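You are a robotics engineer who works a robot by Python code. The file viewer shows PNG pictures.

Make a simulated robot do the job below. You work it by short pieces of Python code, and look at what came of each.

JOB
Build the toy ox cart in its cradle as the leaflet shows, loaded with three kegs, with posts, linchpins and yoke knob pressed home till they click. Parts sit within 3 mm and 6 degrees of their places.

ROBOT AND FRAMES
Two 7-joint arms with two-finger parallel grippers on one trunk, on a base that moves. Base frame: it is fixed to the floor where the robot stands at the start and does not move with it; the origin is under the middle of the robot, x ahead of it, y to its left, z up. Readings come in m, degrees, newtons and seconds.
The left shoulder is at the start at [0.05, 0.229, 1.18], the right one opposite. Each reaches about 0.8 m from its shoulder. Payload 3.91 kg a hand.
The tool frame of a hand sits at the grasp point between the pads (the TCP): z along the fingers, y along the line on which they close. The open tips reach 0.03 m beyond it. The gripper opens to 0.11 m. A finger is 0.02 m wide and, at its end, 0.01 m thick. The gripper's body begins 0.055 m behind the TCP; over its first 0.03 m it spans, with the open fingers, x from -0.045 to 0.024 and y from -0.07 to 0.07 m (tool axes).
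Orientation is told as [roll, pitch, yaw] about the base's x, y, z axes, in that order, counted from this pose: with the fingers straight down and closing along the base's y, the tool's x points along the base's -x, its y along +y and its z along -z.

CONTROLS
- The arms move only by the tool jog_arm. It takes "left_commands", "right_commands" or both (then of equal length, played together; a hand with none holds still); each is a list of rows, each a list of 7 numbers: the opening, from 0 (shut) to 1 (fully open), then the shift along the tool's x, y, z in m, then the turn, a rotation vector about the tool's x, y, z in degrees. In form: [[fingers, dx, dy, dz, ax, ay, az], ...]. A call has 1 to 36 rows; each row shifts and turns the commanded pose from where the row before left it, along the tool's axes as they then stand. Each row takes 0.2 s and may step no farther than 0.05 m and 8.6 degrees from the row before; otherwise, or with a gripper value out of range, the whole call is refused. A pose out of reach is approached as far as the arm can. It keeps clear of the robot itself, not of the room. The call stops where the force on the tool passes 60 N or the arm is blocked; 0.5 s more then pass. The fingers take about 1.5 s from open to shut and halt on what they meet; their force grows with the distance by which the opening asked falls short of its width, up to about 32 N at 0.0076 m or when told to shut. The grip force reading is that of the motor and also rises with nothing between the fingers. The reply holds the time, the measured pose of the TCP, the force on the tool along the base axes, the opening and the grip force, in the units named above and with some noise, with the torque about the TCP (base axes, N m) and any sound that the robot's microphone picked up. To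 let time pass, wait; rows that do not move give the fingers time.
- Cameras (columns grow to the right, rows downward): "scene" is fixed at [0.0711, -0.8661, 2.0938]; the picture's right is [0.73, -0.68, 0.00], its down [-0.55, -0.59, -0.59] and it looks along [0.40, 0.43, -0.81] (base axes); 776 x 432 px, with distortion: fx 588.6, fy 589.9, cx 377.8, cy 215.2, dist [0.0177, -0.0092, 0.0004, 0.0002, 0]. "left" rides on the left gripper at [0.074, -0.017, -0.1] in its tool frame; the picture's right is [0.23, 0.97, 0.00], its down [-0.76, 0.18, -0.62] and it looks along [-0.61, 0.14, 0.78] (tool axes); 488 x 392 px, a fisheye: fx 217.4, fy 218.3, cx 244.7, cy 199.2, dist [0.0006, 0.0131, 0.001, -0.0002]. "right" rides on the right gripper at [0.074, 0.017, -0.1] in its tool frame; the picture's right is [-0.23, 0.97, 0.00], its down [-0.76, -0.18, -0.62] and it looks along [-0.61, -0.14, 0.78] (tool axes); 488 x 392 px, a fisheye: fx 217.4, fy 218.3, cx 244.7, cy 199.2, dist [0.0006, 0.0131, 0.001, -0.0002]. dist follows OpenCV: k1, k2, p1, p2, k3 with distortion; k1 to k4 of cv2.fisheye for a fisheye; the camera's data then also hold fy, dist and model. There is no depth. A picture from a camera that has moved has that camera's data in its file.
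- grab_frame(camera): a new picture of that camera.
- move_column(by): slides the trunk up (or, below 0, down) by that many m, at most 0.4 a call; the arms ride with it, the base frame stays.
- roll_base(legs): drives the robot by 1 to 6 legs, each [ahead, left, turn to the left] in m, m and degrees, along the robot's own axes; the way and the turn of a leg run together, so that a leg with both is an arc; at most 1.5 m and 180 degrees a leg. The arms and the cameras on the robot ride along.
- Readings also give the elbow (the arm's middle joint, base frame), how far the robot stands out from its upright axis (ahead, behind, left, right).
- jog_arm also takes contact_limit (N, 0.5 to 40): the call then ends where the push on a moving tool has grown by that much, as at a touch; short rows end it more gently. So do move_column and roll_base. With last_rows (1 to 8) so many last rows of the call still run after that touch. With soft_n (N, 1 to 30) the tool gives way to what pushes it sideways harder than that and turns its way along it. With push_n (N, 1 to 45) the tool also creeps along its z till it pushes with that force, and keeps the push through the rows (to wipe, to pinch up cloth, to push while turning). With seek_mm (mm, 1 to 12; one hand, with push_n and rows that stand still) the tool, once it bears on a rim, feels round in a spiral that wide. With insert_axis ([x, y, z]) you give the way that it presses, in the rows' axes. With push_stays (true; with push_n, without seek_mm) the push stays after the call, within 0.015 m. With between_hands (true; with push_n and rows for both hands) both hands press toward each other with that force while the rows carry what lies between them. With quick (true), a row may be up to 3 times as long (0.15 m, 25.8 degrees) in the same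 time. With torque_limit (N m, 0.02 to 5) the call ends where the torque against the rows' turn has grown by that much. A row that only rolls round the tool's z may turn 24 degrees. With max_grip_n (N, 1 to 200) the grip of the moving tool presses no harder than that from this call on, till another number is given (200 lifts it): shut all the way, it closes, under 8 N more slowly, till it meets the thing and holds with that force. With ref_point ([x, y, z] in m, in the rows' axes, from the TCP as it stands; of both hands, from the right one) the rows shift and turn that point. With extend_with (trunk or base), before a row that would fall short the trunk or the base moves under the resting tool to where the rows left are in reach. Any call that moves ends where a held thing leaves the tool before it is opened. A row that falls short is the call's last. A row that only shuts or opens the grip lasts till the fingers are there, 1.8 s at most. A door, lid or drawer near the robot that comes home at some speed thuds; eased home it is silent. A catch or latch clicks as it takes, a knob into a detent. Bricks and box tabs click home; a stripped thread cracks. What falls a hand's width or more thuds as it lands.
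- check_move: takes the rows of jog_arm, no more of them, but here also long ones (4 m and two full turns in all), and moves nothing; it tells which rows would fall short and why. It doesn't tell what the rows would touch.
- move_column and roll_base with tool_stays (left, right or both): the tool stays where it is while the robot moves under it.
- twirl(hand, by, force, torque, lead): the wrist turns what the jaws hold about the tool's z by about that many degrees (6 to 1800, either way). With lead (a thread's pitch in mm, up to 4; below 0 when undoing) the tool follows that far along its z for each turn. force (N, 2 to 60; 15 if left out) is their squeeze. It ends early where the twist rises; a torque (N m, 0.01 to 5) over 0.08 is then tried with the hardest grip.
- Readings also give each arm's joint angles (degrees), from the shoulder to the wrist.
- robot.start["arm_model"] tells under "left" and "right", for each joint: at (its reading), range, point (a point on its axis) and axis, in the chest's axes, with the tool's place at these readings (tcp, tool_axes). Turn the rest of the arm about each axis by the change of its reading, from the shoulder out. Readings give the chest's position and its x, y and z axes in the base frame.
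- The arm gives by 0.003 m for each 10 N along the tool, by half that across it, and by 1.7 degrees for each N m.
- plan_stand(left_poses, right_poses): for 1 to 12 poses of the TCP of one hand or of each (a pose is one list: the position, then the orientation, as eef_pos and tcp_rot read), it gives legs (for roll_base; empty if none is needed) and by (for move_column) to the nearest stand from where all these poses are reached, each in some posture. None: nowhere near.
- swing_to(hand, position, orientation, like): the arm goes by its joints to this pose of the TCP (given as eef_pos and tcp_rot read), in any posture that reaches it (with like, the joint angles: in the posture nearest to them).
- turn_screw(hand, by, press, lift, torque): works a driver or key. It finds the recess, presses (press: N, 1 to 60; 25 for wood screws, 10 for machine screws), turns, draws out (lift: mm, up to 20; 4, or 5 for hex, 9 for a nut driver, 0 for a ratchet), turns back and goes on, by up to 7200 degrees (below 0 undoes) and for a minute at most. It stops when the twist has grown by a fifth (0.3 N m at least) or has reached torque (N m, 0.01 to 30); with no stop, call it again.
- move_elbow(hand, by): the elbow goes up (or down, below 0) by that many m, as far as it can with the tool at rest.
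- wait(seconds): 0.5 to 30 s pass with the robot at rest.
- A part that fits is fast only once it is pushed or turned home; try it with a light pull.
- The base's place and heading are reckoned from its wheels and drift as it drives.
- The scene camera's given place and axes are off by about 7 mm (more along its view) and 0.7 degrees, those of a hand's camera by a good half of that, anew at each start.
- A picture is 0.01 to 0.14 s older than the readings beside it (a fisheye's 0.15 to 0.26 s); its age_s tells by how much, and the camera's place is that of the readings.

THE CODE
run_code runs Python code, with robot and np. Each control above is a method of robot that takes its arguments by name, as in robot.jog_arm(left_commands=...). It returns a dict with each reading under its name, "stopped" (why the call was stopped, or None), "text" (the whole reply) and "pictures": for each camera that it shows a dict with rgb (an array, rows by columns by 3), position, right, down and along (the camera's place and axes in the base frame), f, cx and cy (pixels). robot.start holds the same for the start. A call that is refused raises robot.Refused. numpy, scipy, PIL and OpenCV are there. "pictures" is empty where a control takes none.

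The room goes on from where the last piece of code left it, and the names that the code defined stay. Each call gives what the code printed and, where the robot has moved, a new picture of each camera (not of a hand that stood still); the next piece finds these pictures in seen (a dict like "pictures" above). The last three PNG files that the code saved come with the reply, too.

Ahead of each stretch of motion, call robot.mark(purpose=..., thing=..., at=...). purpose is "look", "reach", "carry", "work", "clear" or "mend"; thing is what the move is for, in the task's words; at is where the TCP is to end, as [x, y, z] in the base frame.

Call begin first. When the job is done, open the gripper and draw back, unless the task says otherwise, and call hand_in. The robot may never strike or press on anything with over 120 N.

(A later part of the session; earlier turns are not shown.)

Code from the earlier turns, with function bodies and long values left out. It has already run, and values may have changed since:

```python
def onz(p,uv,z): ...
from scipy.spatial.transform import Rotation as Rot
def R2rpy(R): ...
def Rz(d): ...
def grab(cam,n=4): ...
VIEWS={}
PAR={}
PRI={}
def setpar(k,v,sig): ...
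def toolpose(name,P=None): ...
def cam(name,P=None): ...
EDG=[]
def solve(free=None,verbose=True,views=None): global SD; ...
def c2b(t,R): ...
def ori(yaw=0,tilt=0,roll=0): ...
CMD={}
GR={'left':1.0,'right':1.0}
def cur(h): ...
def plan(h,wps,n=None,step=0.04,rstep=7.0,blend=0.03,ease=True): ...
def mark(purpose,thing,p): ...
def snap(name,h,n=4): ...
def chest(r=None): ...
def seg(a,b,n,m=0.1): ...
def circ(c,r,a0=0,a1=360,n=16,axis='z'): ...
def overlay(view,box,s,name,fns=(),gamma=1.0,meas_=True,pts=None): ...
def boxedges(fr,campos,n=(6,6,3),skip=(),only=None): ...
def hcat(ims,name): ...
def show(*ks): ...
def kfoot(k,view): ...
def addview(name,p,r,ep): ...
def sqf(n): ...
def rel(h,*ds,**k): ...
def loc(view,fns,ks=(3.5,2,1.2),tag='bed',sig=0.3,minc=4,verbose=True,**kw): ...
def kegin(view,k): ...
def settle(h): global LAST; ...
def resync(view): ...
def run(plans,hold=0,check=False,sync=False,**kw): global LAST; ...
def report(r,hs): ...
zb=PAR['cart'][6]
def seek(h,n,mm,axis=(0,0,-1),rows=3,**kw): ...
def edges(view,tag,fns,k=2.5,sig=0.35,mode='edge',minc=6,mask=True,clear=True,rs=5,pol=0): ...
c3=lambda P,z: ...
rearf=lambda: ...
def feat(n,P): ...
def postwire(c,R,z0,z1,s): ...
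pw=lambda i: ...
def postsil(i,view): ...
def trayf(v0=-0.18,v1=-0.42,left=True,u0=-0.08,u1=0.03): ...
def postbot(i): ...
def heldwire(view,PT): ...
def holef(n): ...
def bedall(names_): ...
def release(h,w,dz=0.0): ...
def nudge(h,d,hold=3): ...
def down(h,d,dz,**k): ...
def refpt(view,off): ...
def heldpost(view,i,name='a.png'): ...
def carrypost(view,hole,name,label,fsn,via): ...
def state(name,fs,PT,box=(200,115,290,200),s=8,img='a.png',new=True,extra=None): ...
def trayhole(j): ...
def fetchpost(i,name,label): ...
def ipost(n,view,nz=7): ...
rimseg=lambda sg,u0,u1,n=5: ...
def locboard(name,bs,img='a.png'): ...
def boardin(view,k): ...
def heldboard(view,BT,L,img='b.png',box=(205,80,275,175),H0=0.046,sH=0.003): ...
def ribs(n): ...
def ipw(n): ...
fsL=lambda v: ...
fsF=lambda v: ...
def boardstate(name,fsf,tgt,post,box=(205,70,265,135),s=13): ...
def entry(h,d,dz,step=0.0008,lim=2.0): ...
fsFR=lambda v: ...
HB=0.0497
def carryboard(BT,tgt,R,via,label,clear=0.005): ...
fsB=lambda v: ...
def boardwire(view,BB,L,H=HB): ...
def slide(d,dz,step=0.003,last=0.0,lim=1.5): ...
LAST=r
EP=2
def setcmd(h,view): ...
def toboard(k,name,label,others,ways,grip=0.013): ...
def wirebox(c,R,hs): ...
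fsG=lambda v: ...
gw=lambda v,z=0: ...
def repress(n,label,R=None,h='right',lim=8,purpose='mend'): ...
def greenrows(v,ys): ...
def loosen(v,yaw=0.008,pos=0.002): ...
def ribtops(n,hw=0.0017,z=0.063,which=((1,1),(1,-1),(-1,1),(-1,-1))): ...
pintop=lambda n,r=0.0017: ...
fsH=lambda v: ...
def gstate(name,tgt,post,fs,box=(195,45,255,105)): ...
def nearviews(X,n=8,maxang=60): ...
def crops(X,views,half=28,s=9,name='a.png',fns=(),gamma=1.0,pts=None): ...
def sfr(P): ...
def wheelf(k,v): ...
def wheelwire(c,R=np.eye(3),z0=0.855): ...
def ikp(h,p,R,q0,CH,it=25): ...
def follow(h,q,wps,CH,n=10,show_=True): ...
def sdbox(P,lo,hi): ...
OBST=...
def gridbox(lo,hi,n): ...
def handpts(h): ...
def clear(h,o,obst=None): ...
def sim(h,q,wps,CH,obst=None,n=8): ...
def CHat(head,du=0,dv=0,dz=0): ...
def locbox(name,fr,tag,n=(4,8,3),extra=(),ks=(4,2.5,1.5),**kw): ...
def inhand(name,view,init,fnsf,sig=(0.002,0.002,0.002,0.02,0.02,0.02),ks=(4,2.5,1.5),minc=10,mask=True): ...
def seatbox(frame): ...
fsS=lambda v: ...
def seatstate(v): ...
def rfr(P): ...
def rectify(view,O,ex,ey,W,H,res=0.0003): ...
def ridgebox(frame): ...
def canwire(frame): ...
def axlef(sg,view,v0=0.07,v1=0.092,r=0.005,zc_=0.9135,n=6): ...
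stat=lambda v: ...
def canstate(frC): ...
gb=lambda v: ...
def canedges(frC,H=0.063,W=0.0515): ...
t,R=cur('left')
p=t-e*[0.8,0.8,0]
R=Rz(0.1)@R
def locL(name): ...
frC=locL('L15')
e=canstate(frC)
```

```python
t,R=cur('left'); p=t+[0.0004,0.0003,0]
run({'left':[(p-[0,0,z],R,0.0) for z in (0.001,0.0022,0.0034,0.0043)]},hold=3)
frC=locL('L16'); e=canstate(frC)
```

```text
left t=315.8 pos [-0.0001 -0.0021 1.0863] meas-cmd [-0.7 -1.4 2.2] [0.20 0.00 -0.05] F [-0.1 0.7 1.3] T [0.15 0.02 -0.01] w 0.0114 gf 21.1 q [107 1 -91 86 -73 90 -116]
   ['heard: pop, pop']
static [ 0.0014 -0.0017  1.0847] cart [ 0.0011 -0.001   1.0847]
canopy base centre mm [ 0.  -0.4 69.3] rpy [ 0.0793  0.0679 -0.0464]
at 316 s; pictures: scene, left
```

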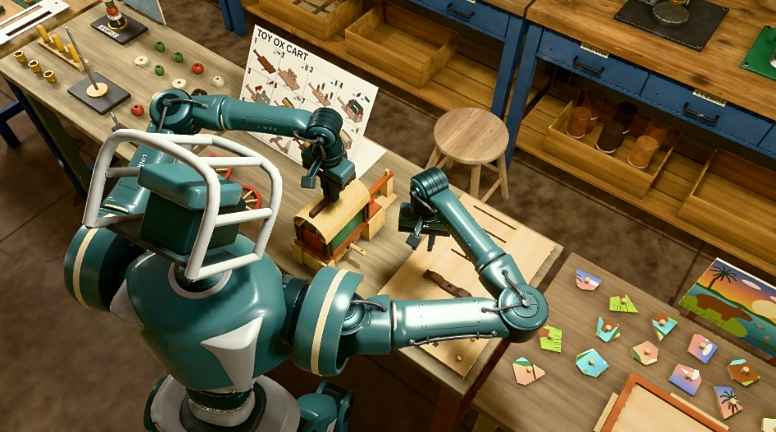

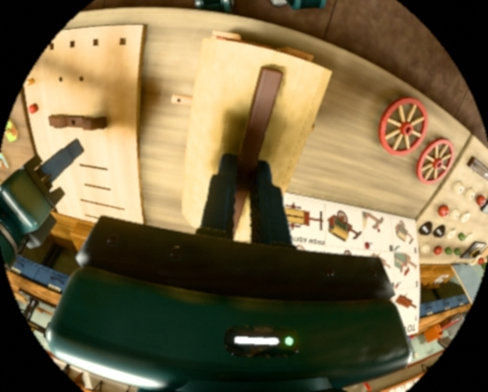

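```python
snap('R84','right',8); addview('S8',grab('scene',8),None,EP)
PAR['view_R84']=PAR['view_R83'].copy(); PRI['view_R84']=(PAR['view_R83'].copy(),np.array([0.002,0.002,0.001,0.001,0.001,0.002]))
loc('R84',holef('axR')+gb('R84')+trayf(),ks=(2,1.3))
overlay('R84',(390,150,488,270),9,'a.png',ribs('sqFR')+canedges(frC),gamma=0.7,meas_=False)
crops([-0.068,0,1.0],['S8'],half=30,s=15,name='b.png',fns=canedges(frC)+ribs('sqRR')+ribs('sqRL'),gamma=0.6)
# pin shape from an earlier side view
crops(feat('sqFL',PAR)+[0,0,0.064],['R80','R81','R77'],half=22,s=11,name='c.png',fns=ribs('sqFL')+[circ(feat('sqFL',PAR)+[0,0,0.0695],0.002,-5,365,16),circ(feat('sqFL',PAR)+[0,0,0.063],0.0037,-5,365,16)],gamma=0.55)
```

```text
R84 bed 44 med 0.25 | 
view corr [ 1.3  1.3 -0.2] [-0.15  0.06 -0.14] tool [ 0.0579 -0.2152  1.0084]
S8 282 201 | 
R80 131 126 | R81 116 146 | R77 319 232 |
at 316 s; pictures: a.png, b.png, c.png
```

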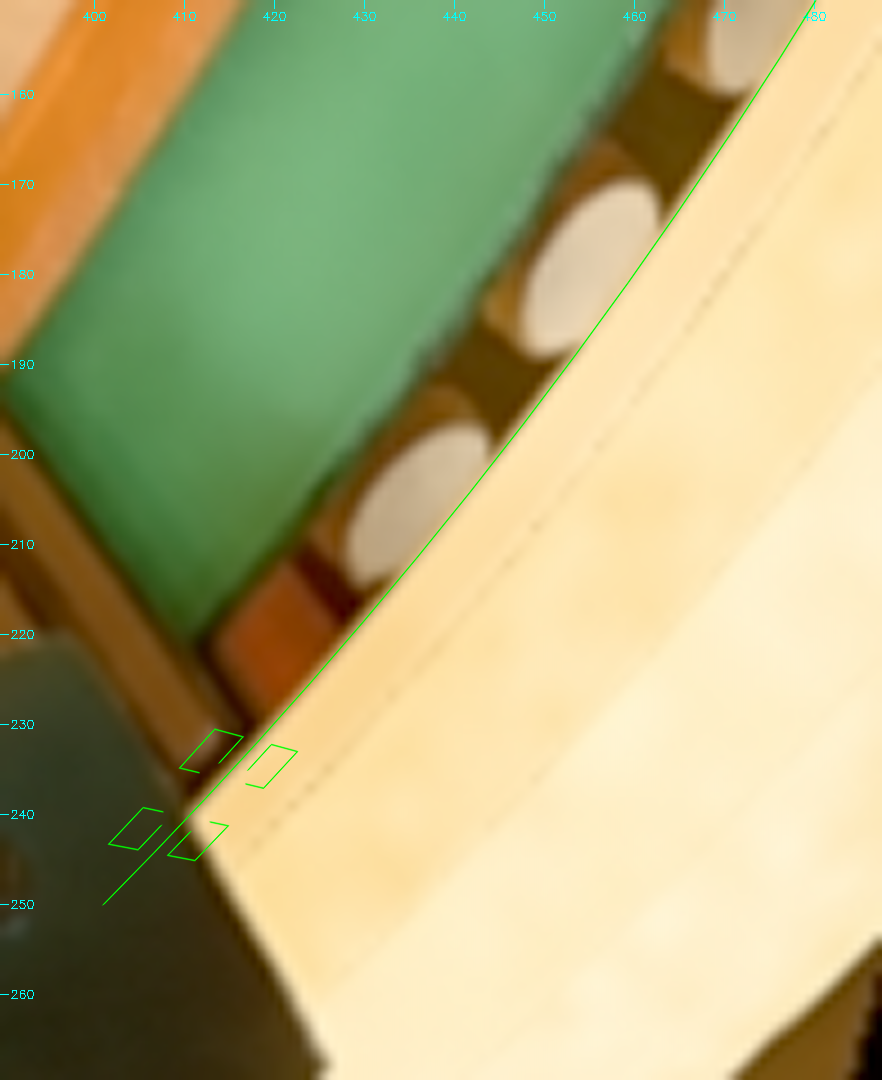

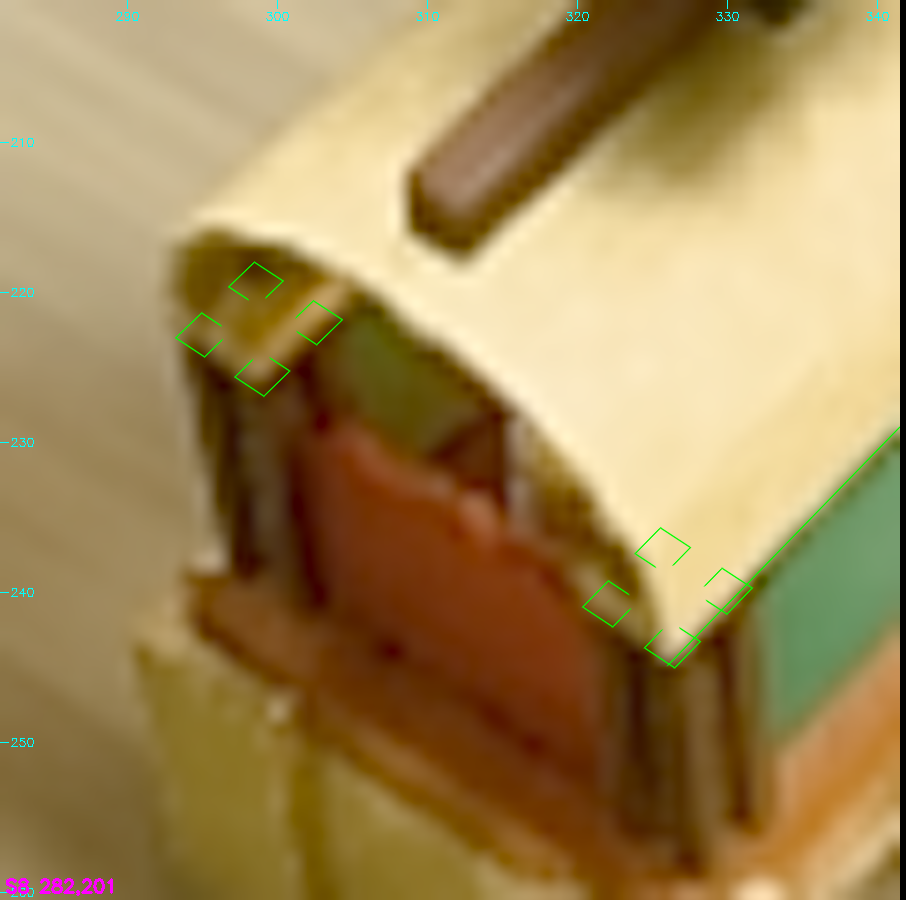

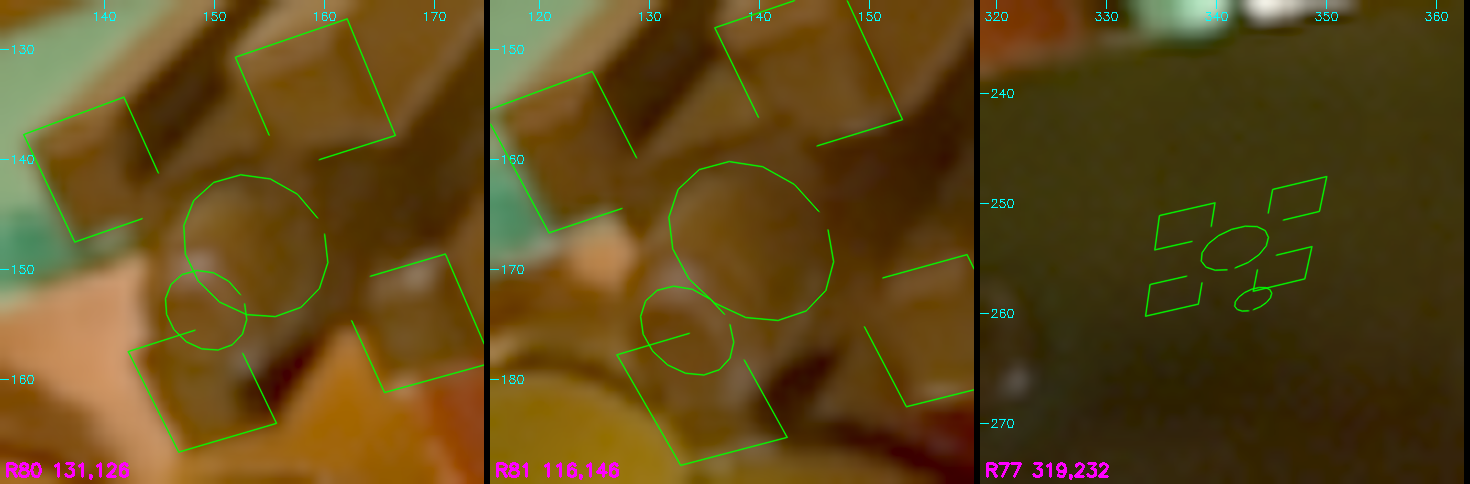

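```python
CAL=toolpose('L16')[0].copy(); eCAL=e.copy()
tL,RL_=cur('left'); resync('R84'); tR,RR_=cur('right')
p=feat('sqFL',PAR)+[0,0,0.1055]
plR=plan('right',[(tR+[0,0.01,0.055],ori(22),0.0),(p+[0,-0.06,0.02],ori(0),0.0),(p+[0,0,0.014],ori(0),0.0),(p,ori(0),0.0)],blend=0.015,step=0.03)
plL=[(tL+[0,0,0.003],RL_,0.0),(tL+[0,0,0.012],RL_,0.0)]
CMD['left']=c2b(tL+[0,0,0.012],RL_); plL+=plan('left',[(tL+[0,0,0.03],),((0.0,0.24,1.115),)],blend=0.015,step=0.035); CMD['left']=c2b(tL,RL_)
print(len(plR),len(plL))
for i in range(len(plR)): print(np.round(plR[i][0],3),np.round(plL[min(i,len(plL)-1)][0],3))
```

```text
13 12
[ 0.058 -0.213  1.018] [ 0.001 -0.001  1.088]
[ 0.058 -0.21   1.037] [ 0.001 -0.001  1.097]
[ 0.058 -0.2    1.061] [ 0.001 -0.001  1.108]
[ 0.06  -0.173  1.063] [0.001 0.015 1.115]
[ 0.061 -0.143  1.063] [0.001 0.048 1.115]
[ 0.063 -0.114  1.063] [0.001 0.082 1.115]
[ 0.064 -0.084  1.063] [0.001 0.115 1.115]
[ 0.066 -0.055  1.063] [0.    0.149 1.115]
[ 0.067 -0.025  1.062] [0.    0.182 1.115]
[0.068 0.004 1.06 ] [0.    0.211 1.115]
[0.068 0.03  1.057] [0.    0.23  1.115]
[0.068 0.041 1.051] [0.    0.24  1.115]
[0.068 0.041 1.042] [0.    0.24  1.115]
at 316 s; pictures: none, as the robot has not moved
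```

```python
plR=[(tR,RR_,GR['right'])]+plR
c=run({'right':plR,'left':plL},check=True); assert 'every row' in c['text']
mark('mend','front-left post',p-[0,0,0.005])
r=run({'right':plR,'left':plL},hold=1)
t,R=cur('right'); zs=np.cumsum([0.0015,0.0015]+[0.0008]*14)
r=run({'right':[(t-[0,0,z],R,0.0) for z in zs]},contact_limit=6.5)
if 'snap' in r['text'] and 'pop' not in r['text']:
    r=repress('sqRL','rear-left post',lim=6.5)
```

```text
14 rows: every row is in reach
right t=318.9 pos [0.0670 0.0395 1.0406] meas-cmd [-0.8 -1.4 -1.7] [-0.10 -0.20 0.35] F [0.6 0.8 -0.1] T [-0.01 -0.01 0.01] w 0.0 gf 19.6 q [91 24 -81 91 -89 99 -92]
left t=318.9 pos [-0.0019 0.2386 1.1111] meas-cmd [-1.9 -1.4 -3.9] [-0.10 -0.10 -0.15] F [0.8 -0.4 -0.3] T [0.02 -0.01 0.00] w 0.0114 gf 21.3 q [107 34 -91 92 -76 98 -142]
right t=321.6 pos [0.0678 0.0405 1.0375] meas-cmd [0.0 -0.4 9.4] [-0.10 -0.10 -0.15] F [0.2 -0.6 -0.3] T [-0.02 0.02 -0.02] w 0.0 gf 19.6 q [90 24 -82 91 -89 99 -91]
   ['heard: pop', "stopped in row 11 (right hand): the force on the tool changed by as much as was asked; the commanded pose now lies on the row's line, as far along as the tool got"]
at 322 s; pictures: scene, right, left
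```

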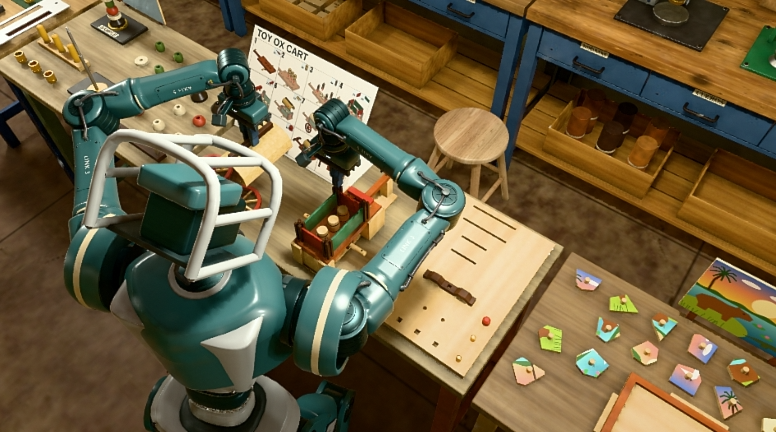

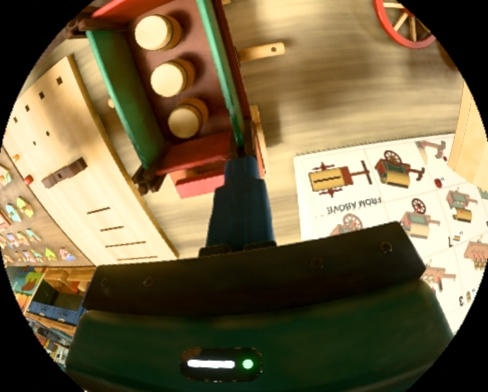

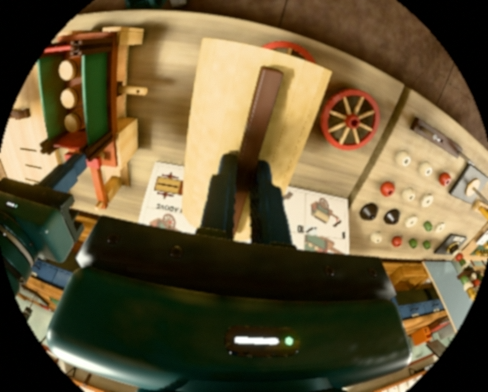

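```python
t,R=cur('right')
r=run({'right':[(t-[0,0,0.0008*(i+1)],R,0.0) for i in range(8)]},contact_limit=6)
if 'snap' in r['text'] and 'pop' not in r['text']:
    r=repress('sqFR','front-right post',lim=6.5)
    if 'snap' in r['text'] and 'pop' not in r['text']:
        r=repress('sqRR','rear-right post',lim=7)
```

```text
right t=323.4 pos [0.0678 0.0407 1.0375] meas-cmd [0.0 0.2 6.4] [-0.10 -0.10 -0.15] F [1.0 -1.0 0.4] T [-0.01 0.00 -0.02] w 0.0 gf 19.4 q [90 24 -82 91 -90 99 -91]
   ['heard: snap', "stopped in row 6 (right hand): the force on the tool changed by as much as was asked; the commanded pose now lies on the row's line, as far along as the tool got"]
right t=325.3 pos [0.0682 -0.0405 1.0406] meas-cmd [0.5 0.4 -1.7] [-0.10 -0.10 -0.15] F [-0.3 0.0 -0.2] T [0.03 0.01 0.01] w 0.0 gf 19.7 q [90 38 -80 104 -88 100 -93]
right t=327.4 pos [0.0680 -0.0416 1.0365] meas-cmd [0.3 -0.7 9.2] [-0.10 -0.10 -0.15] F [0.5 0.5 0.8] T [-0.01 -0.01 0.00] w 0.0 gf 19.4 q [89 38 -80 104 -88 100 -93]
   ['heard: snap', "stopped in row 8 (right hand): the force on the tool changed by as much as was asked; the commanded pose now lies on the row's line, as far along as the tool got"]
right t=329.4 pos [-0.0676 -0.0396 1.0421] meas-cmd [0.2 1.2 -0.2] [-0.00 -0.20 -0.15] F [0.4 0.2 0.1] T [-0.04 -0.02 0.00] w 0.0 gf 19.3 q [90 35 -78 128 -83 100 -66]
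right t=331.9 pos [-0.0672 -0.0404 1.0362] meas-cmd [0.6 0.5 8.9] [-0.00 -0.10 -0.15] F [-0.4 0.7 1.7] T [-0.00 -0.01 -0.02] w 0.0 gf 19.6 q [89 35 -78 128 -84 99 -66]
   ['heard: snap', "stopped in row 10 (right hand): the force on the tool changed by as much as was asked; the commanded pose now lies on the row's line, as far along as the tool got"]
at 332 s; pictures: scene, right
```

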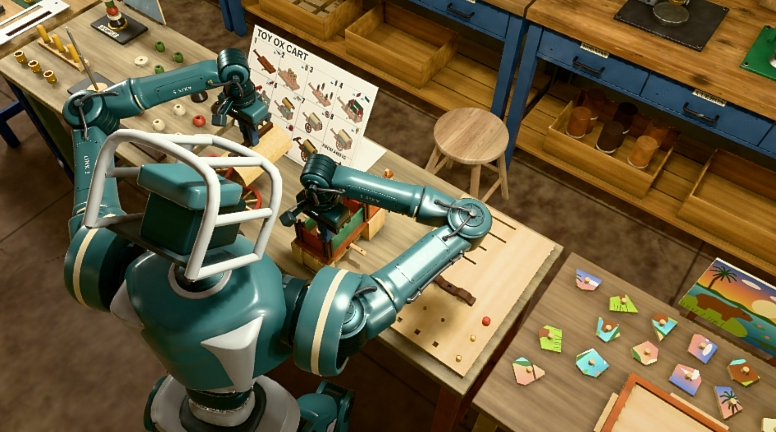

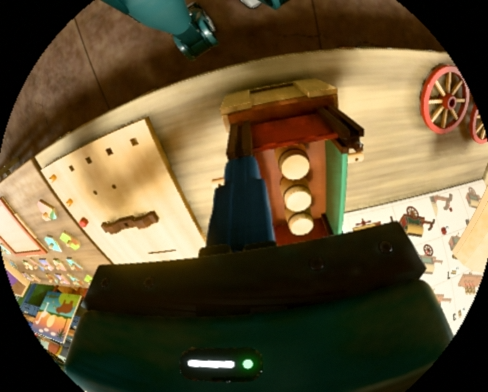

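```python
tR,RR_=cur('right'); tL,RL_=cur('left')
plR=plan('right',[(tR+[0,0,0.025],),((-0.01,-0.15,1.06),ori(15),0.01),((0.06,-0.215,1.01),ori(30),0.023)],blend=0.012,step=0.03)
tp=np.array([0.0008,-0.0015,1.0955])
plL=[(tL,RL_,0.0)]*3+plan('left',[(tp+[0,0,0.018],),(tp,)],blend=0.015,step=0.035)
for i in range(max(len(plR),len(plL))): print(np.round(plR[min(i,len(plR)-1)][0],3),np.round(plL[min(i,len(plL)-1)][0],3))
c=run({'right':plR,'left':plL},check=True); assert 'every row' in c['text']
mark('carry','canopy',tp-[0,0,0.01]); r=run({'right':plR,'left':plL},hold=4)
frC=locL('L17'); e=canstate(frC)
```

```text
[-0.067 -0.04   1.046] [-0.     0.24   1.115]
[-0.065 -0.045  1.06 ] [-0.     0.24   1.115]
[-0.052 -0.07   1.061] [-0.     0.24   1.115]
[-0.038 -0.096  1.061] [0.    0.229 1.115]
[-0.024 -0.123  1.06 ] [0.    0.206 1.115]
[-0.01  -0.148  1.059] [0.    0.173 1.115]
[ 0.008 -0.167  1.047] [0.    0.139 1.114]
[ 0.027 -0.185  1.033] [0.    0.105 1.114]
[ 0.044 -0.2    1.022] [0.001 0.072 1.114]
[ 0.055 -0.21   1.014] [0.001 0.038 1.114]
[ 0.06  -0.215  1.01 ] [0.001 0.009 1.114]
[ 0.06  -0.215  1.01 ] [ 0.001 -0.001  1.105]
[ 0.06  -0.215  1.01 ] [ 0.001 -0.002  1.096]
13 rows: every row is in reach
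right t=335.3 pos [0.0592 -0.2156 1.0093] meas-cmd [-0.8 -0.6 -0.7] [-0.05 0.09 -0.05] F [0.5 0.1 0.1] T [0.00 0.01 -0.01] w 0.0224 gf 0.1 q [81 72 -75 122 -89 97 -140]
left t=335.3 pos [-0.0021 -0.0042 1.0918] meas-cmd [-2.9 -2.7 -3.7] [-0.10 -0.10 -0.15] F [-0.2 -0.4 -1.0] T [0.02 -0.02 -0.01] w 0.0114 gf 21.3 q [107 1 -90 86 -73 92 -116]
static [-0.0011 -0.003   1.091 ] cart [-0.0011 -0.0021  1.091 ]
canopy base centre mm [-2.2 -1.9 75.5] rpy [-0.1577  0.0201 -0.0387]
at 335 s; pictures: scene, right, left
```

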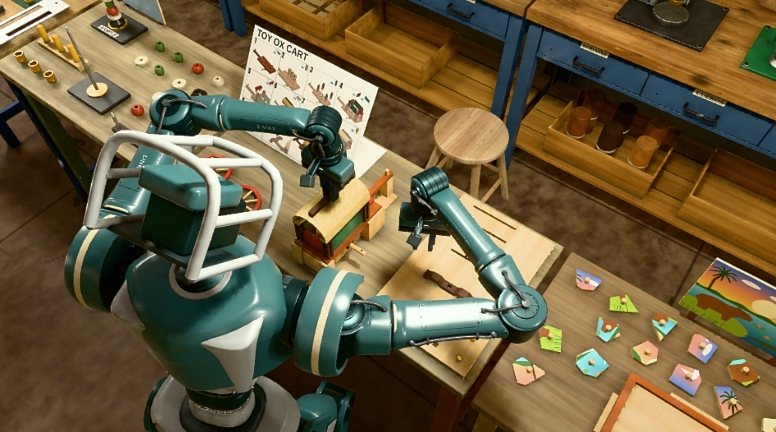

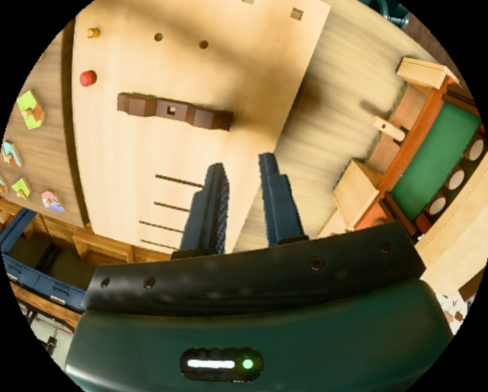

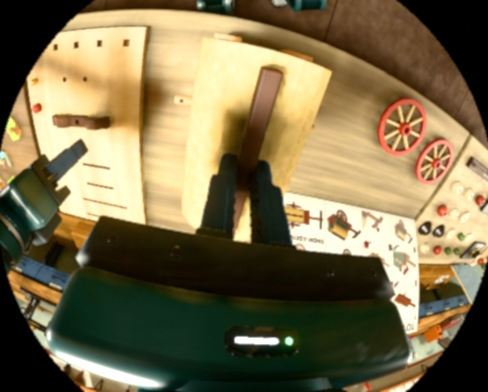

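```python
h0=PAR['h_can'].copy()
frC=inhand('h_can','L17',h0,lambda f:boxedges(ridgebox(f),cam('L17')['position'],(14,5,0),only='sil'),sig=(0.001,0.0005,0.0003,0.003,0.003,0.01),ks=(2,1.3)); canstate(frC)
d=np.abs(VIEWS['L17']['p']['rgb'].astype(int)-VIEWS['L15']['p']['rgb'])
# canopy outline offsets between the two hovers
def outline(v):
    fs=[lambda P:onz(cam(v),seg((331,71),(288,182),14,0.08),1.02),lambda P:onz(cam(v),seg((203,37),(330,70),3,0.0),1.02)[:0]][:1]
    im=VIEWS[v]['p']['rgb'].astype(float)[...,2]*0+VIEWS[v]['p']['rgb'].astype(float).sum(2); out=[]
    for y in (80,100,120,140):
        x0=int(331-(y-71)*43/111); row=im[y,x0-6:x0+7]; g=np.abs(np.diff(row)); j=g.argmax(); w=g[max(j-2,0):j+3]; out.append(round(x0-6+0.5+(w*np.arange(max(j-2,0),max(j-2,0)+len(w))).sum()/w.sum(),2))
    return out
for v in ('L14','L15','L16','L17'): print(v,outline(v))
t,R=cur('left'); p=t+[0.0019,0.0018,0]
run({'left':[(p-[0,0,z],R,0.0) for z in (0.0008,0.002)]},hold=3)
frC=locL('L18'); e=canstate(frC)
```

```text
L17 bed 10 med 0.31 | L17 h_can 18 med 0.28 | 
h_can [ 1.   0.4 15.6] [0.25 0.11 0.14] sd [0.1 0.1 0.3] [0.17 0.17 0.13]
canopy base centre mm [-2.2 -2.  75.7] rpy [-0.2306  0.0473 -0.0918]
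L14 [np.float64(328.34), np.float64(320.89), np.float64(313.54), np.float64(305.57)]
L15 [np.float64(328.39), np.float64(320.93), np.float64(313.59), np.float64(306.76)]
L16 [np.float64(328.75), np.float64(321.32), np.float64(313.88), np.float64(300.06)]
L17 [np.float64(328.61), np.float64(321.13), np.float64(313.73), np.float64(299.7)]
left t=336.4 pos [0.0015 -0.0015 1.0894] meas-cmd [0.7 -1.2 0.4] [-0.10 -0.10 -0.05] F [0.0 0.1 -0.5] T [-0.01 0.01 0.01] w 0.0114 gf 20.4 q [107 1 -90 85 -73 92 -116]
static [ 0.002  -0.0004  1.089 ] cart [0.0017 0.0003 1.089 ]
canopy base centre mm [ 0.9  0.5 73.6] rpy [-0.2561 -0.0571 -0.0427]
at 336 s; pictures: scene
```

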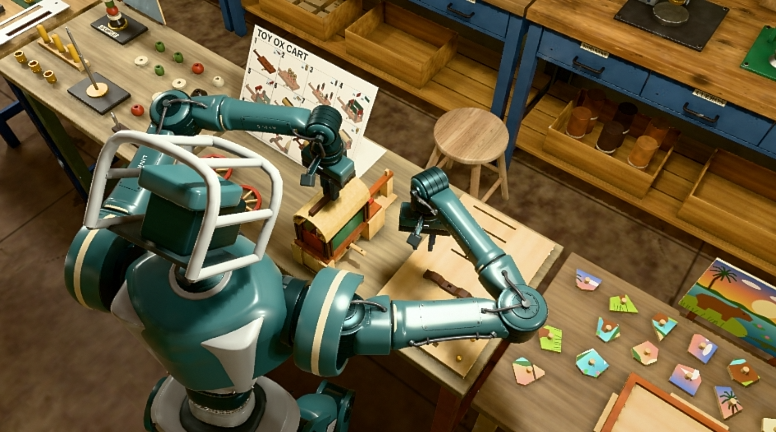

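```python
t,R=cur('left'); p=t+[-0.0005,0.0,0]
run({'left':[(p-[0,0,z],R,0.0) for z in (0.001,0.0019)]},hold=3)
frC=locL('L19'); e=canstate(frC)
```

```text
left t=337.5 pos [0.0021 -0.0001 1.0877] meas-cmd [0.9 -0.4 0.6] [-0.10 -0.10 -0.05] F [-0.7 0.3 -0.6] T [0.01 0.01 0.00] w 0.0114 gf 21.4 q [107 1 -90 85 -74 92 -116]
static [ 0.0028 -0.0002  1.0873] cart [0.0025 0.0006 1.0873]
canopy base centre mm [ 1.5  0.8 71.9] rpy [-0.2131 -0.0172 -0.0568]
at 338 s; pictures: scene
```

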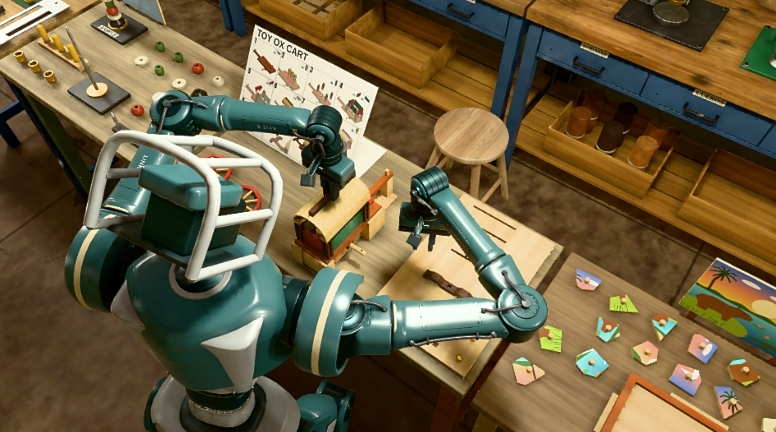

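```python
t,R=cur('left'); p=t+[-0.0013,-0.0004,0]
run({'left':[(p,R,0.0)]},hold=3)
frC=locL('L20'); e=canstate(frC)
```

```text
left t=338.4 pos [0.0011 -0.0004 1.0876] meas-cmd [-0.0 -0.6 0.3] [-0.10 -0.10 -0.15] F [-0.1 0.2 -0.7] T [-0.00 0.03 -0.02] w 0.0114 gf 21.2 q [107 1 -90 86 -74 92 -116]
static [0.0015 0.     1.0871] cart [0.0012 0.0006 1.0871]
canopy base centre mm [ 0.2  0.8 71.8] rpy [-0.2292  0.021  -0.0972]
at 338 s; pictures: scene
```

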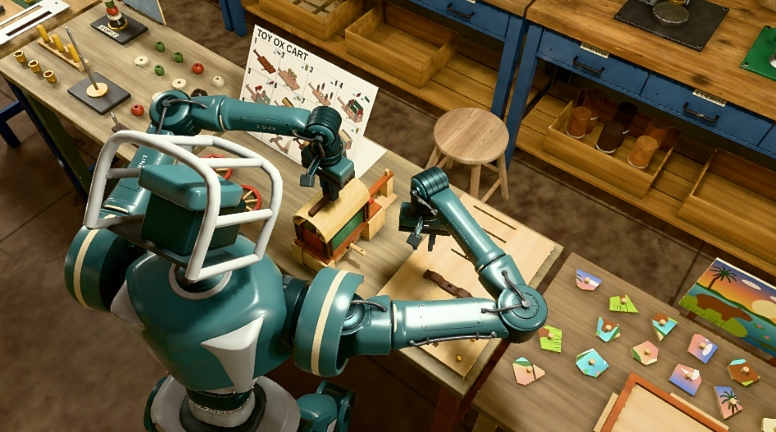

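```python
t,R=cur('left'); p=t+[-0.0001,-0.0003,-0.0009]
run({'left':[(p,R,0.0)]},hold=3)
frC=locL('L21'); e=canstate(frC)
```

```text
left t=339.3 pos [0.0011 -0.0004 1.0876] meas-cmd [0.0 -0.7 1.4] [-0.10 -0.10 -0.05] F [0.1 0.1 -0.6] T [-0.03 0.00 0.02] w 0.0114 gf 20.6 q [107 1 -90 86 -74 92 -116]
static [0.0015 0.0002 1.0871] cart [0.0011 0.0008 1.0871]
canopy base centre mm [ 0.2  0.9 71.8] rpy [-0.2551  0.0058 -0.0771]
at 339 s; pictures: scene
```

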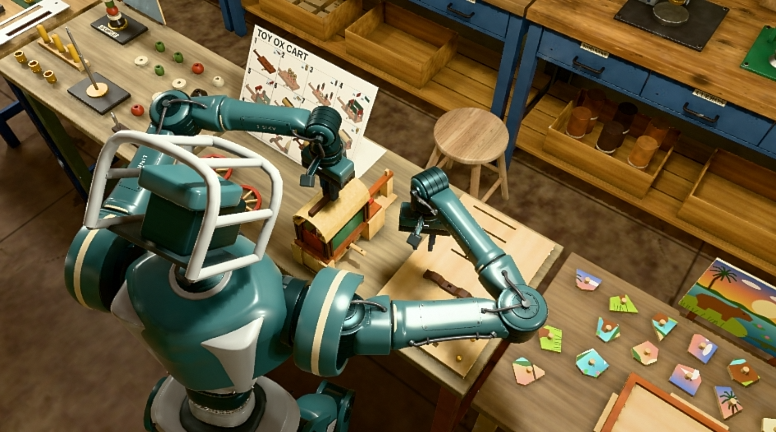

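```python
t,R=cur('left'); mark('clear','canopy',t)
r=run({'left':[(t,R,0.019/0.11)]},hold=2)
frC=locL('L22')
frC=inhand('h_can2','L22',PAR['h_can']+[0,0,0.0085,0,0,0],lambda f:boxedges(ridgebox(f),cam('L22')['position'],(14,5,0),only='sil'),sig=(0.002,0.002,0.002,0.003,0.003,0.01),ks=(3,2,1.3)); canstate(frC)
snap('R85','right',6); loosen('R85',yaw=0.003); loc('R85',holef('axR')+gb('R85')+trayf(),ks=(3,2,1.3))
seated=[seg([-0.08,-0.0515,zb+0.063],[0.08,-0.0515,zb+0.063],20,0)]
overlay('R85',(380,120,488,270),7,'a.png',ribs('sqFR')+seated,gamma=0.7,meas_=False)
addview('S9',grab('scene',8),None,EP)
crops([0,0,1.0],['S9'],half=50,s=9,name='b.png',fns=seated,gamma=0.7)
```

```text
left t=340.3 pos [0.0011 -0.0005 1.0876] meas-cmd [-0.0 -1.2 0.5] [-0.10 -0.10 -0.15] F [-0.2 -0.1 -0.2] T [-0.01 0.00 0.00] w 0.019 gf 0.0 q [107 1 -90 85 -74 92 -116]
static [0.0015 0.0002 1.0871] cart [0.0011 0.0008 1.0872]
L22 bed 10 med 0.32 | L22 h_can2 31 med 0.22 | 
h_can2 [ 1.1  1.  24.3] [ 0.17  0.09 -0.16] sd [0.1 0.1 0.3] [0.17 0.17 0.12]
canopy base centre mm [ 0.1  1.6 63. ] rpy [-0.1738 -0.0325  0.2218]
R85 bed 37 med 0.22 | 
view corr [ 0.2  0.2 -0.3] [-0.11  0.03 -0.1 ] tool [ 0.0596 -0.2157  1.0084]
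S9 281 162 |
at 340 s; pictures: scene, left, a.png, b.png
```

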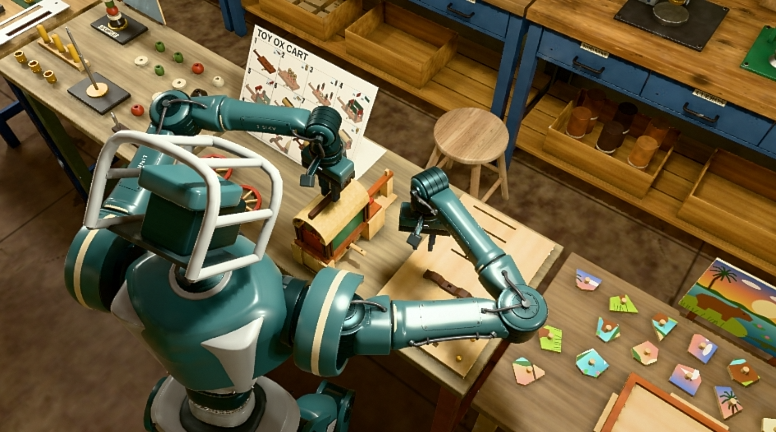

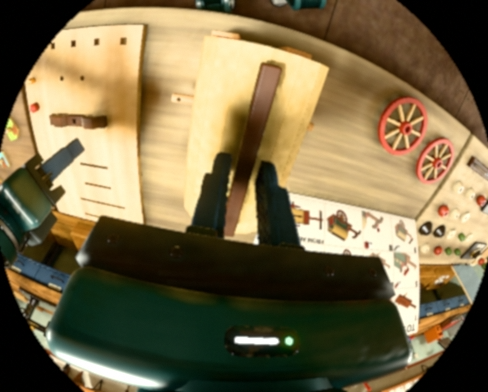

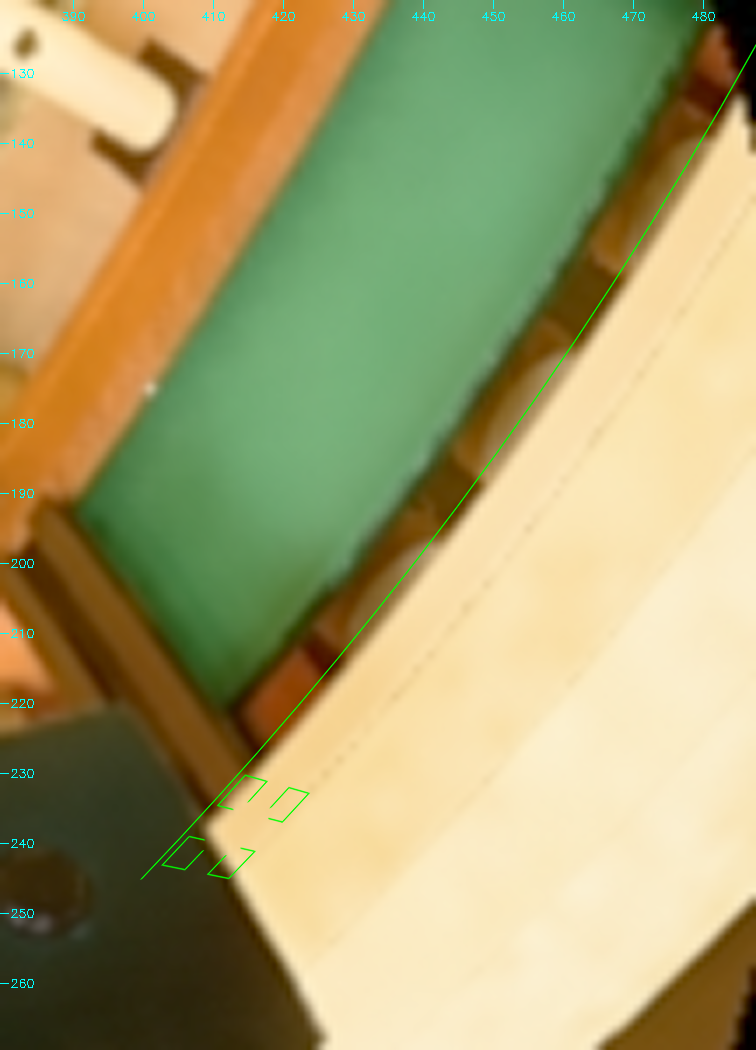

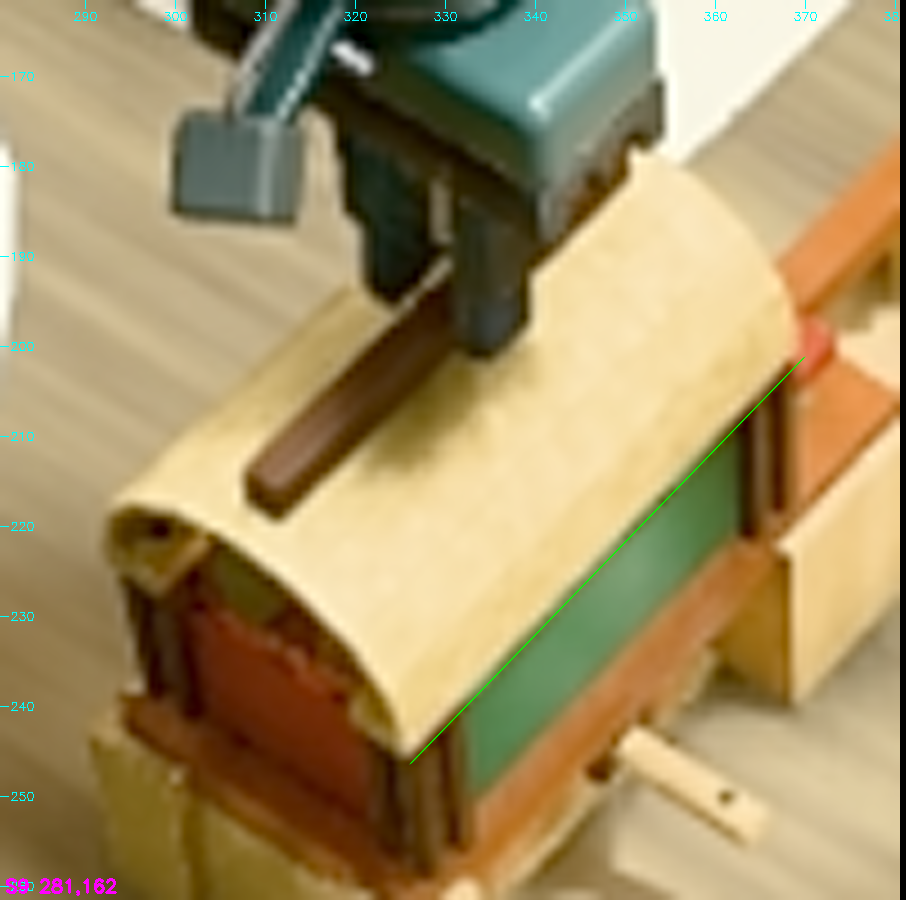

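```python
setpar('shell',[0.0515,0.0635,0.0797,0.0515],[0.002,0.002,0.001,0.002])  # radius, axis depth under ridge top, half length, spare
def shellf(frame,view):
    def sil(P,s):
        t,R=frame(P); r,zc_,L,_=P['shell']; c=R.T@(cam(view,P)['position']-t); d=np.array([c[1],c[2]-zc_]); D=np.linalg.norm(d)
        a=np.arctan2(d[1],d[0])+s*np.arccos(r/D); y,z=r*np.cos(a),zc_+r*np.sin(a)
        return seg([0.07,y,z],[-0.03,y,z],14,0)@R.T+t
    def end(P):
        t,R=frame(P); r,zc_,L,_=P['shell']; a=np.radians(np.r_[np.linspace(22,45,5)]); return np.c_[0*a+L,r*np.cos(a),zc_-r*np.sin(a)]@R.T+t
    def end2(P):
        t,R=frame(P); r,zc_,L,_=P['shell']; a=np.radians(np.r_[np.linspace(130,158,5)]); return np.c_[0*a+L,r*np.cos(a),zc_-r*np.sin(a)]@R.T+t
    return [lambda P:sil(P,1),lambda P:sil(P,-1),end,end2]
def fr_of(view,key):
    def frame(P):
        t,R=toolpose(view,P); x=P[key]; return t+R@x[:3],R@Rot.from_rotvec(x[3:]).as_matrix()
    return frame
PAR['h_can'][:]=[0.001,0.0004,0.0157,0,0,0]; setpar('h_can',PAR['h_can'],[0.001,0.001,1e-5,0.01,1e-5,0.01])
f1=fr_of('L21','h_can')
for kk in (2.5,1.5):
    edges('L21','h_can',boxedges(ridgebox(f1),cam('L21')['position'],(14,5,0),only='sil')+shellf(f1,'L21'),k=kk,sig=0.3,minc=5); solve(free=['h_can','shell'],views=['L21'],verbose=False)
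show('h_can','shell'); canstate(f1)
f2=inhand('h_can2','L22',PAR['h_can']+[0,0,0.007,0,0,0],lambda f:boxedges(ridgebox(f),cam('L22')['position'],(14,5,0),only='sil')+shellf(f,'L22'),sig=(0.003,0.003,0.004,0.03,0.03,0.03),ks=(3,2,1.3),minc=5); canstate(f2)
a=overlay('L21',(170,20,350,240),4,None,shellf(f1,'L21')); b=overlay('L22',(170,20,350,240),4,None,shellf(f2,'L22')); hcat([a,b],'a.png')
# right camera: edge height before/after
for v in ('R83','R84','R85'):
    setpar('ce',[0.003,0.0],[0.03,0.03]); z0={'R83':0.084,'R84':0.0693,'R85':0.0635}[v]; vv={'R83':0.0033,'R84':-0.0004,'R85':0.0008}[v]
    PAR['ce'][:]=[z0,z0]; PRI['ce']=(PAR['ce'].copy(),np.array([0.01,0.01]))
    f=lambda P:seg([0.055,vv-0.0515,zb+P['ce'][0]],[-0.03,vv-0.0515,zb+P['ce'][1]],20,0)
    for kk in (2.5,1.3): edges(v,'ce',[f],k=kk,sig=0.3,minc=8); solve(free=['ce'],views=[v],verbose=False)
    print(v,'edge height front/rear mm',np.round(PAR['ce']*1000,1),'left-camera estimate',z0*1000); EDG[:]=[x for x in EDG if x[5]!='ce']
```

```text
h_can [ 0.001   0.0005  0.0157 -0.0091  0.      0.0018] sd [0.1 0.1 0.  2.9 0.  1.1]
shell [0.0507 0.0623 0.0792 0.0515] sd [0.5 1.8 0.1 2. ]
canopy base centre mm [ 0.3  1.8 71.6] rpy [ 0.5195 -0.1032 -0.0436]
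L22 bed 10 med 0.32 | L22 h_can2 68 med 0.30 | 
h_can2 [ 3.2  0.8 23.3] [-0.49 -0.41 -0.05] sd [0.1 0.1 0.2] [0.1  0.2  0.08]
canopy base centre mm [-1.5  2.1 64. ] rpy [ 0.4942 -0.5309  0.1085]
R83 edge height front/rear mm [84.2 84.3] left-camera estimate 84.0
R84 edge height front/rear mm [69.1 69.3] left-camera estimate 69.3
R85 edge height front/rear mm [64.6 64.3] left-camera estimate 63.5
at 340 s; pictures: a.png
```

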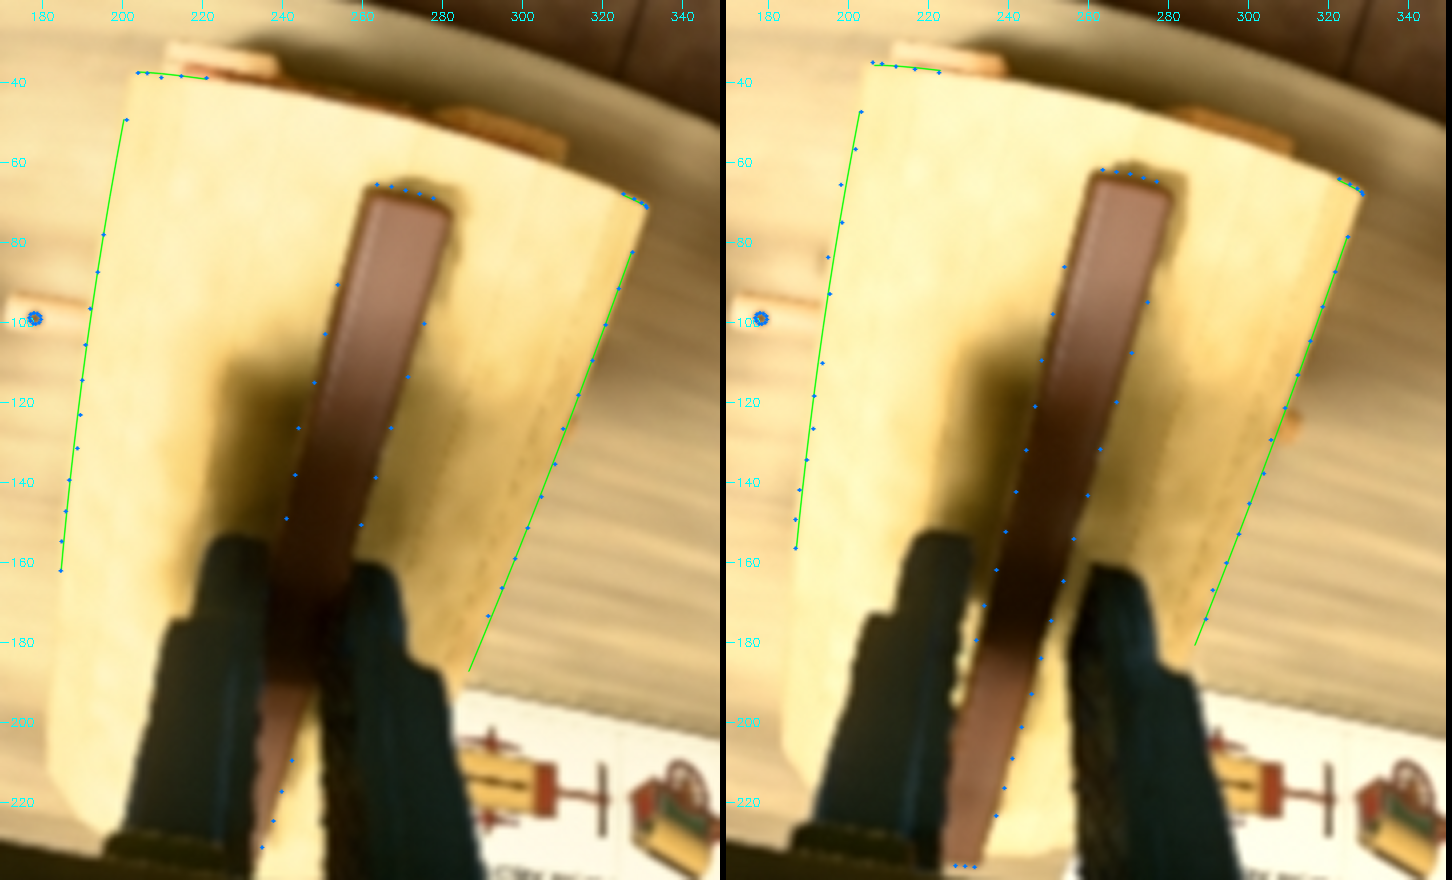

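```python
OBST['ridge']=([-0.072,-0.007,1.0],[0.072,0.007,1.065]); OBST['canopy']=([-0.08,-0.032,1.0],[0.08,0.032,1.05]); OBST['cartlow']=([-0.095,-0.056,0.85],[0.125,0.056,1.025])
OBST['table']=([-0.136,-0.46,0.8],[0.6,1.2,0.851]); OBST['leaflet']=([0.2,0.1,0.9],[0.32,0.52,1.12])
OBL=dict(OBST); OBL['wheel1']=([-0.11,0.228,0.85],[0.01,0.347,0.877])
AL=30
def wheelgrip(k,psi):
    R=ori(psi,AL); h=np.array([np.cos(np.radians(psi)),np.sin(np.radians(psi)),0])
    return np.r_[PAR[k],0.8978]-h*0.0082,R
gW,RW=wheelgrip('wh2',90)
WC=RW.T@(np.r_[PAR['wh2'],0.8625]-gW); WZ=RW.T@np.array([0,0,1.]); print(WC,WZ)
RqL=ori(90,-60); print(RqL@WZ)
AXZ=0.913
def wtcp(v,R,z=AXZ,u=0): return np.array([u,v,z])-R@WC
qL=sim('left',np.array(LAST['left_joint angles']),[((0,0,1.115),ori(0)),((-0.02,0.2,1.1),ori(45,15)),(gW+[0,-0.01,0.07],RW),(gW,RW,'wheel'),(gW+[0,0,0.08],RW),(wtcp(0.28,ori(90,-25),0.98),ori(90,-25)),(wtcp(0.15,RqL,0.95),RqL),(wtcp(0.12,RqL),RqL),(wtcp(0.068,RqL),RqL,'place')],chest(),OBL)
```

```text
[0.0105 0.     0.0347] [-0.5    0.    -0.866]
[0. 1. 0.]
           [0.    0.    1.115] [ 109    1  -88   84  -71   94 -117] err 0.000 clr 0.081 body/ridge elb [-0.15  0.26  1.28] J2max 1
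           [-0.02  0.2   1.1 ] [114  32 -98 108 -84  91 -82] err 0.000 clr 0.093 body/ridge elb [-0.25  0.39  1.28] J2max 31
           [-0.018  0.411  0.968] [ 103   42 -116   95 -107   88  -57] err 0.000 clr 0.112 cam/wheel1 elb [-0.28  0.43  1.22] J2max 42
wheel      [-0.018  0.421  0.898] [  96   41 -119   91 -112   81  -55] err 0.000 clr 0.042 cam/wheel1 elb [-0.27  0.43  1.19] J2max 42
           [-0.018  0.421  0.978] [ 104   43 -116   94 -107   88  -59] err 0.000 clr 0.052 cam/wheel1 elb [-0.29  0.44  1.23] J2max 43
           [0.    0.304 1.007] [ 95  46 -97  83 -62  81 -77] err 0.000 clr 0.130 body/leaflet elb [-0.29  0.45  1.19] J2max 46
           [0.    0.185 0.958] [ 74  43 -88  83 -39  68 -89] err 0.000 clr 0.070 body/wheel1 elb [-0.28  0.43  1.11] J2max 46
           [0.    0.155 0.921] [ 70  39 -89  83 -41  63 -90] err 0.000 clr 0.033 body/wheel1 elb [-0.27  0.42  1.09] J2max 42
place      [0.    0.103 0.921] [ 71  35 -91  87 -43  56 -85] err 0.000 clr 0.034 body/wheel1 elb [-0.26  0.41  1.09] J2max 38
at 340 s; pictures: none, as the robot has not moved
```

```python
t,R=cur('left')
pl=plan('left',[(t+[0,0,0.035],R,0.019),((-0.02,0.2,1.10),ori(45,15),0.03),(gW+[0,-0.01,0.075],RW,0.04),(gW+[0,0,0.008],RW,0.04)],blend=0.02)
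c=run({'left':pl},check=True); assert 'every row' in c['text']
mark('reach','wheel',gW); run({'left':pl},hold=4,max_grip_n=200)
snap('L23','left')
overlay('L23',(130,40,370,260),5,'a.png',wheelwire(np.r_[PAR['wh2'],0.855]),meas_=False);
```

```text
19 rows: every row is in reach
left t=345.0 pos [-0.0194 0.4207 0.9065] meas-cmd [-1.1 -0.6 0.7] [0.00 -0.43 -0.00] F [0.2 -0.2 0.1] T [0.01 -0.02 -0.02] w 0.0397 gf 0.0 q [97 41 -120 92 -112 81 -54]
at 345 s; pictures: scene, left, a.png
```

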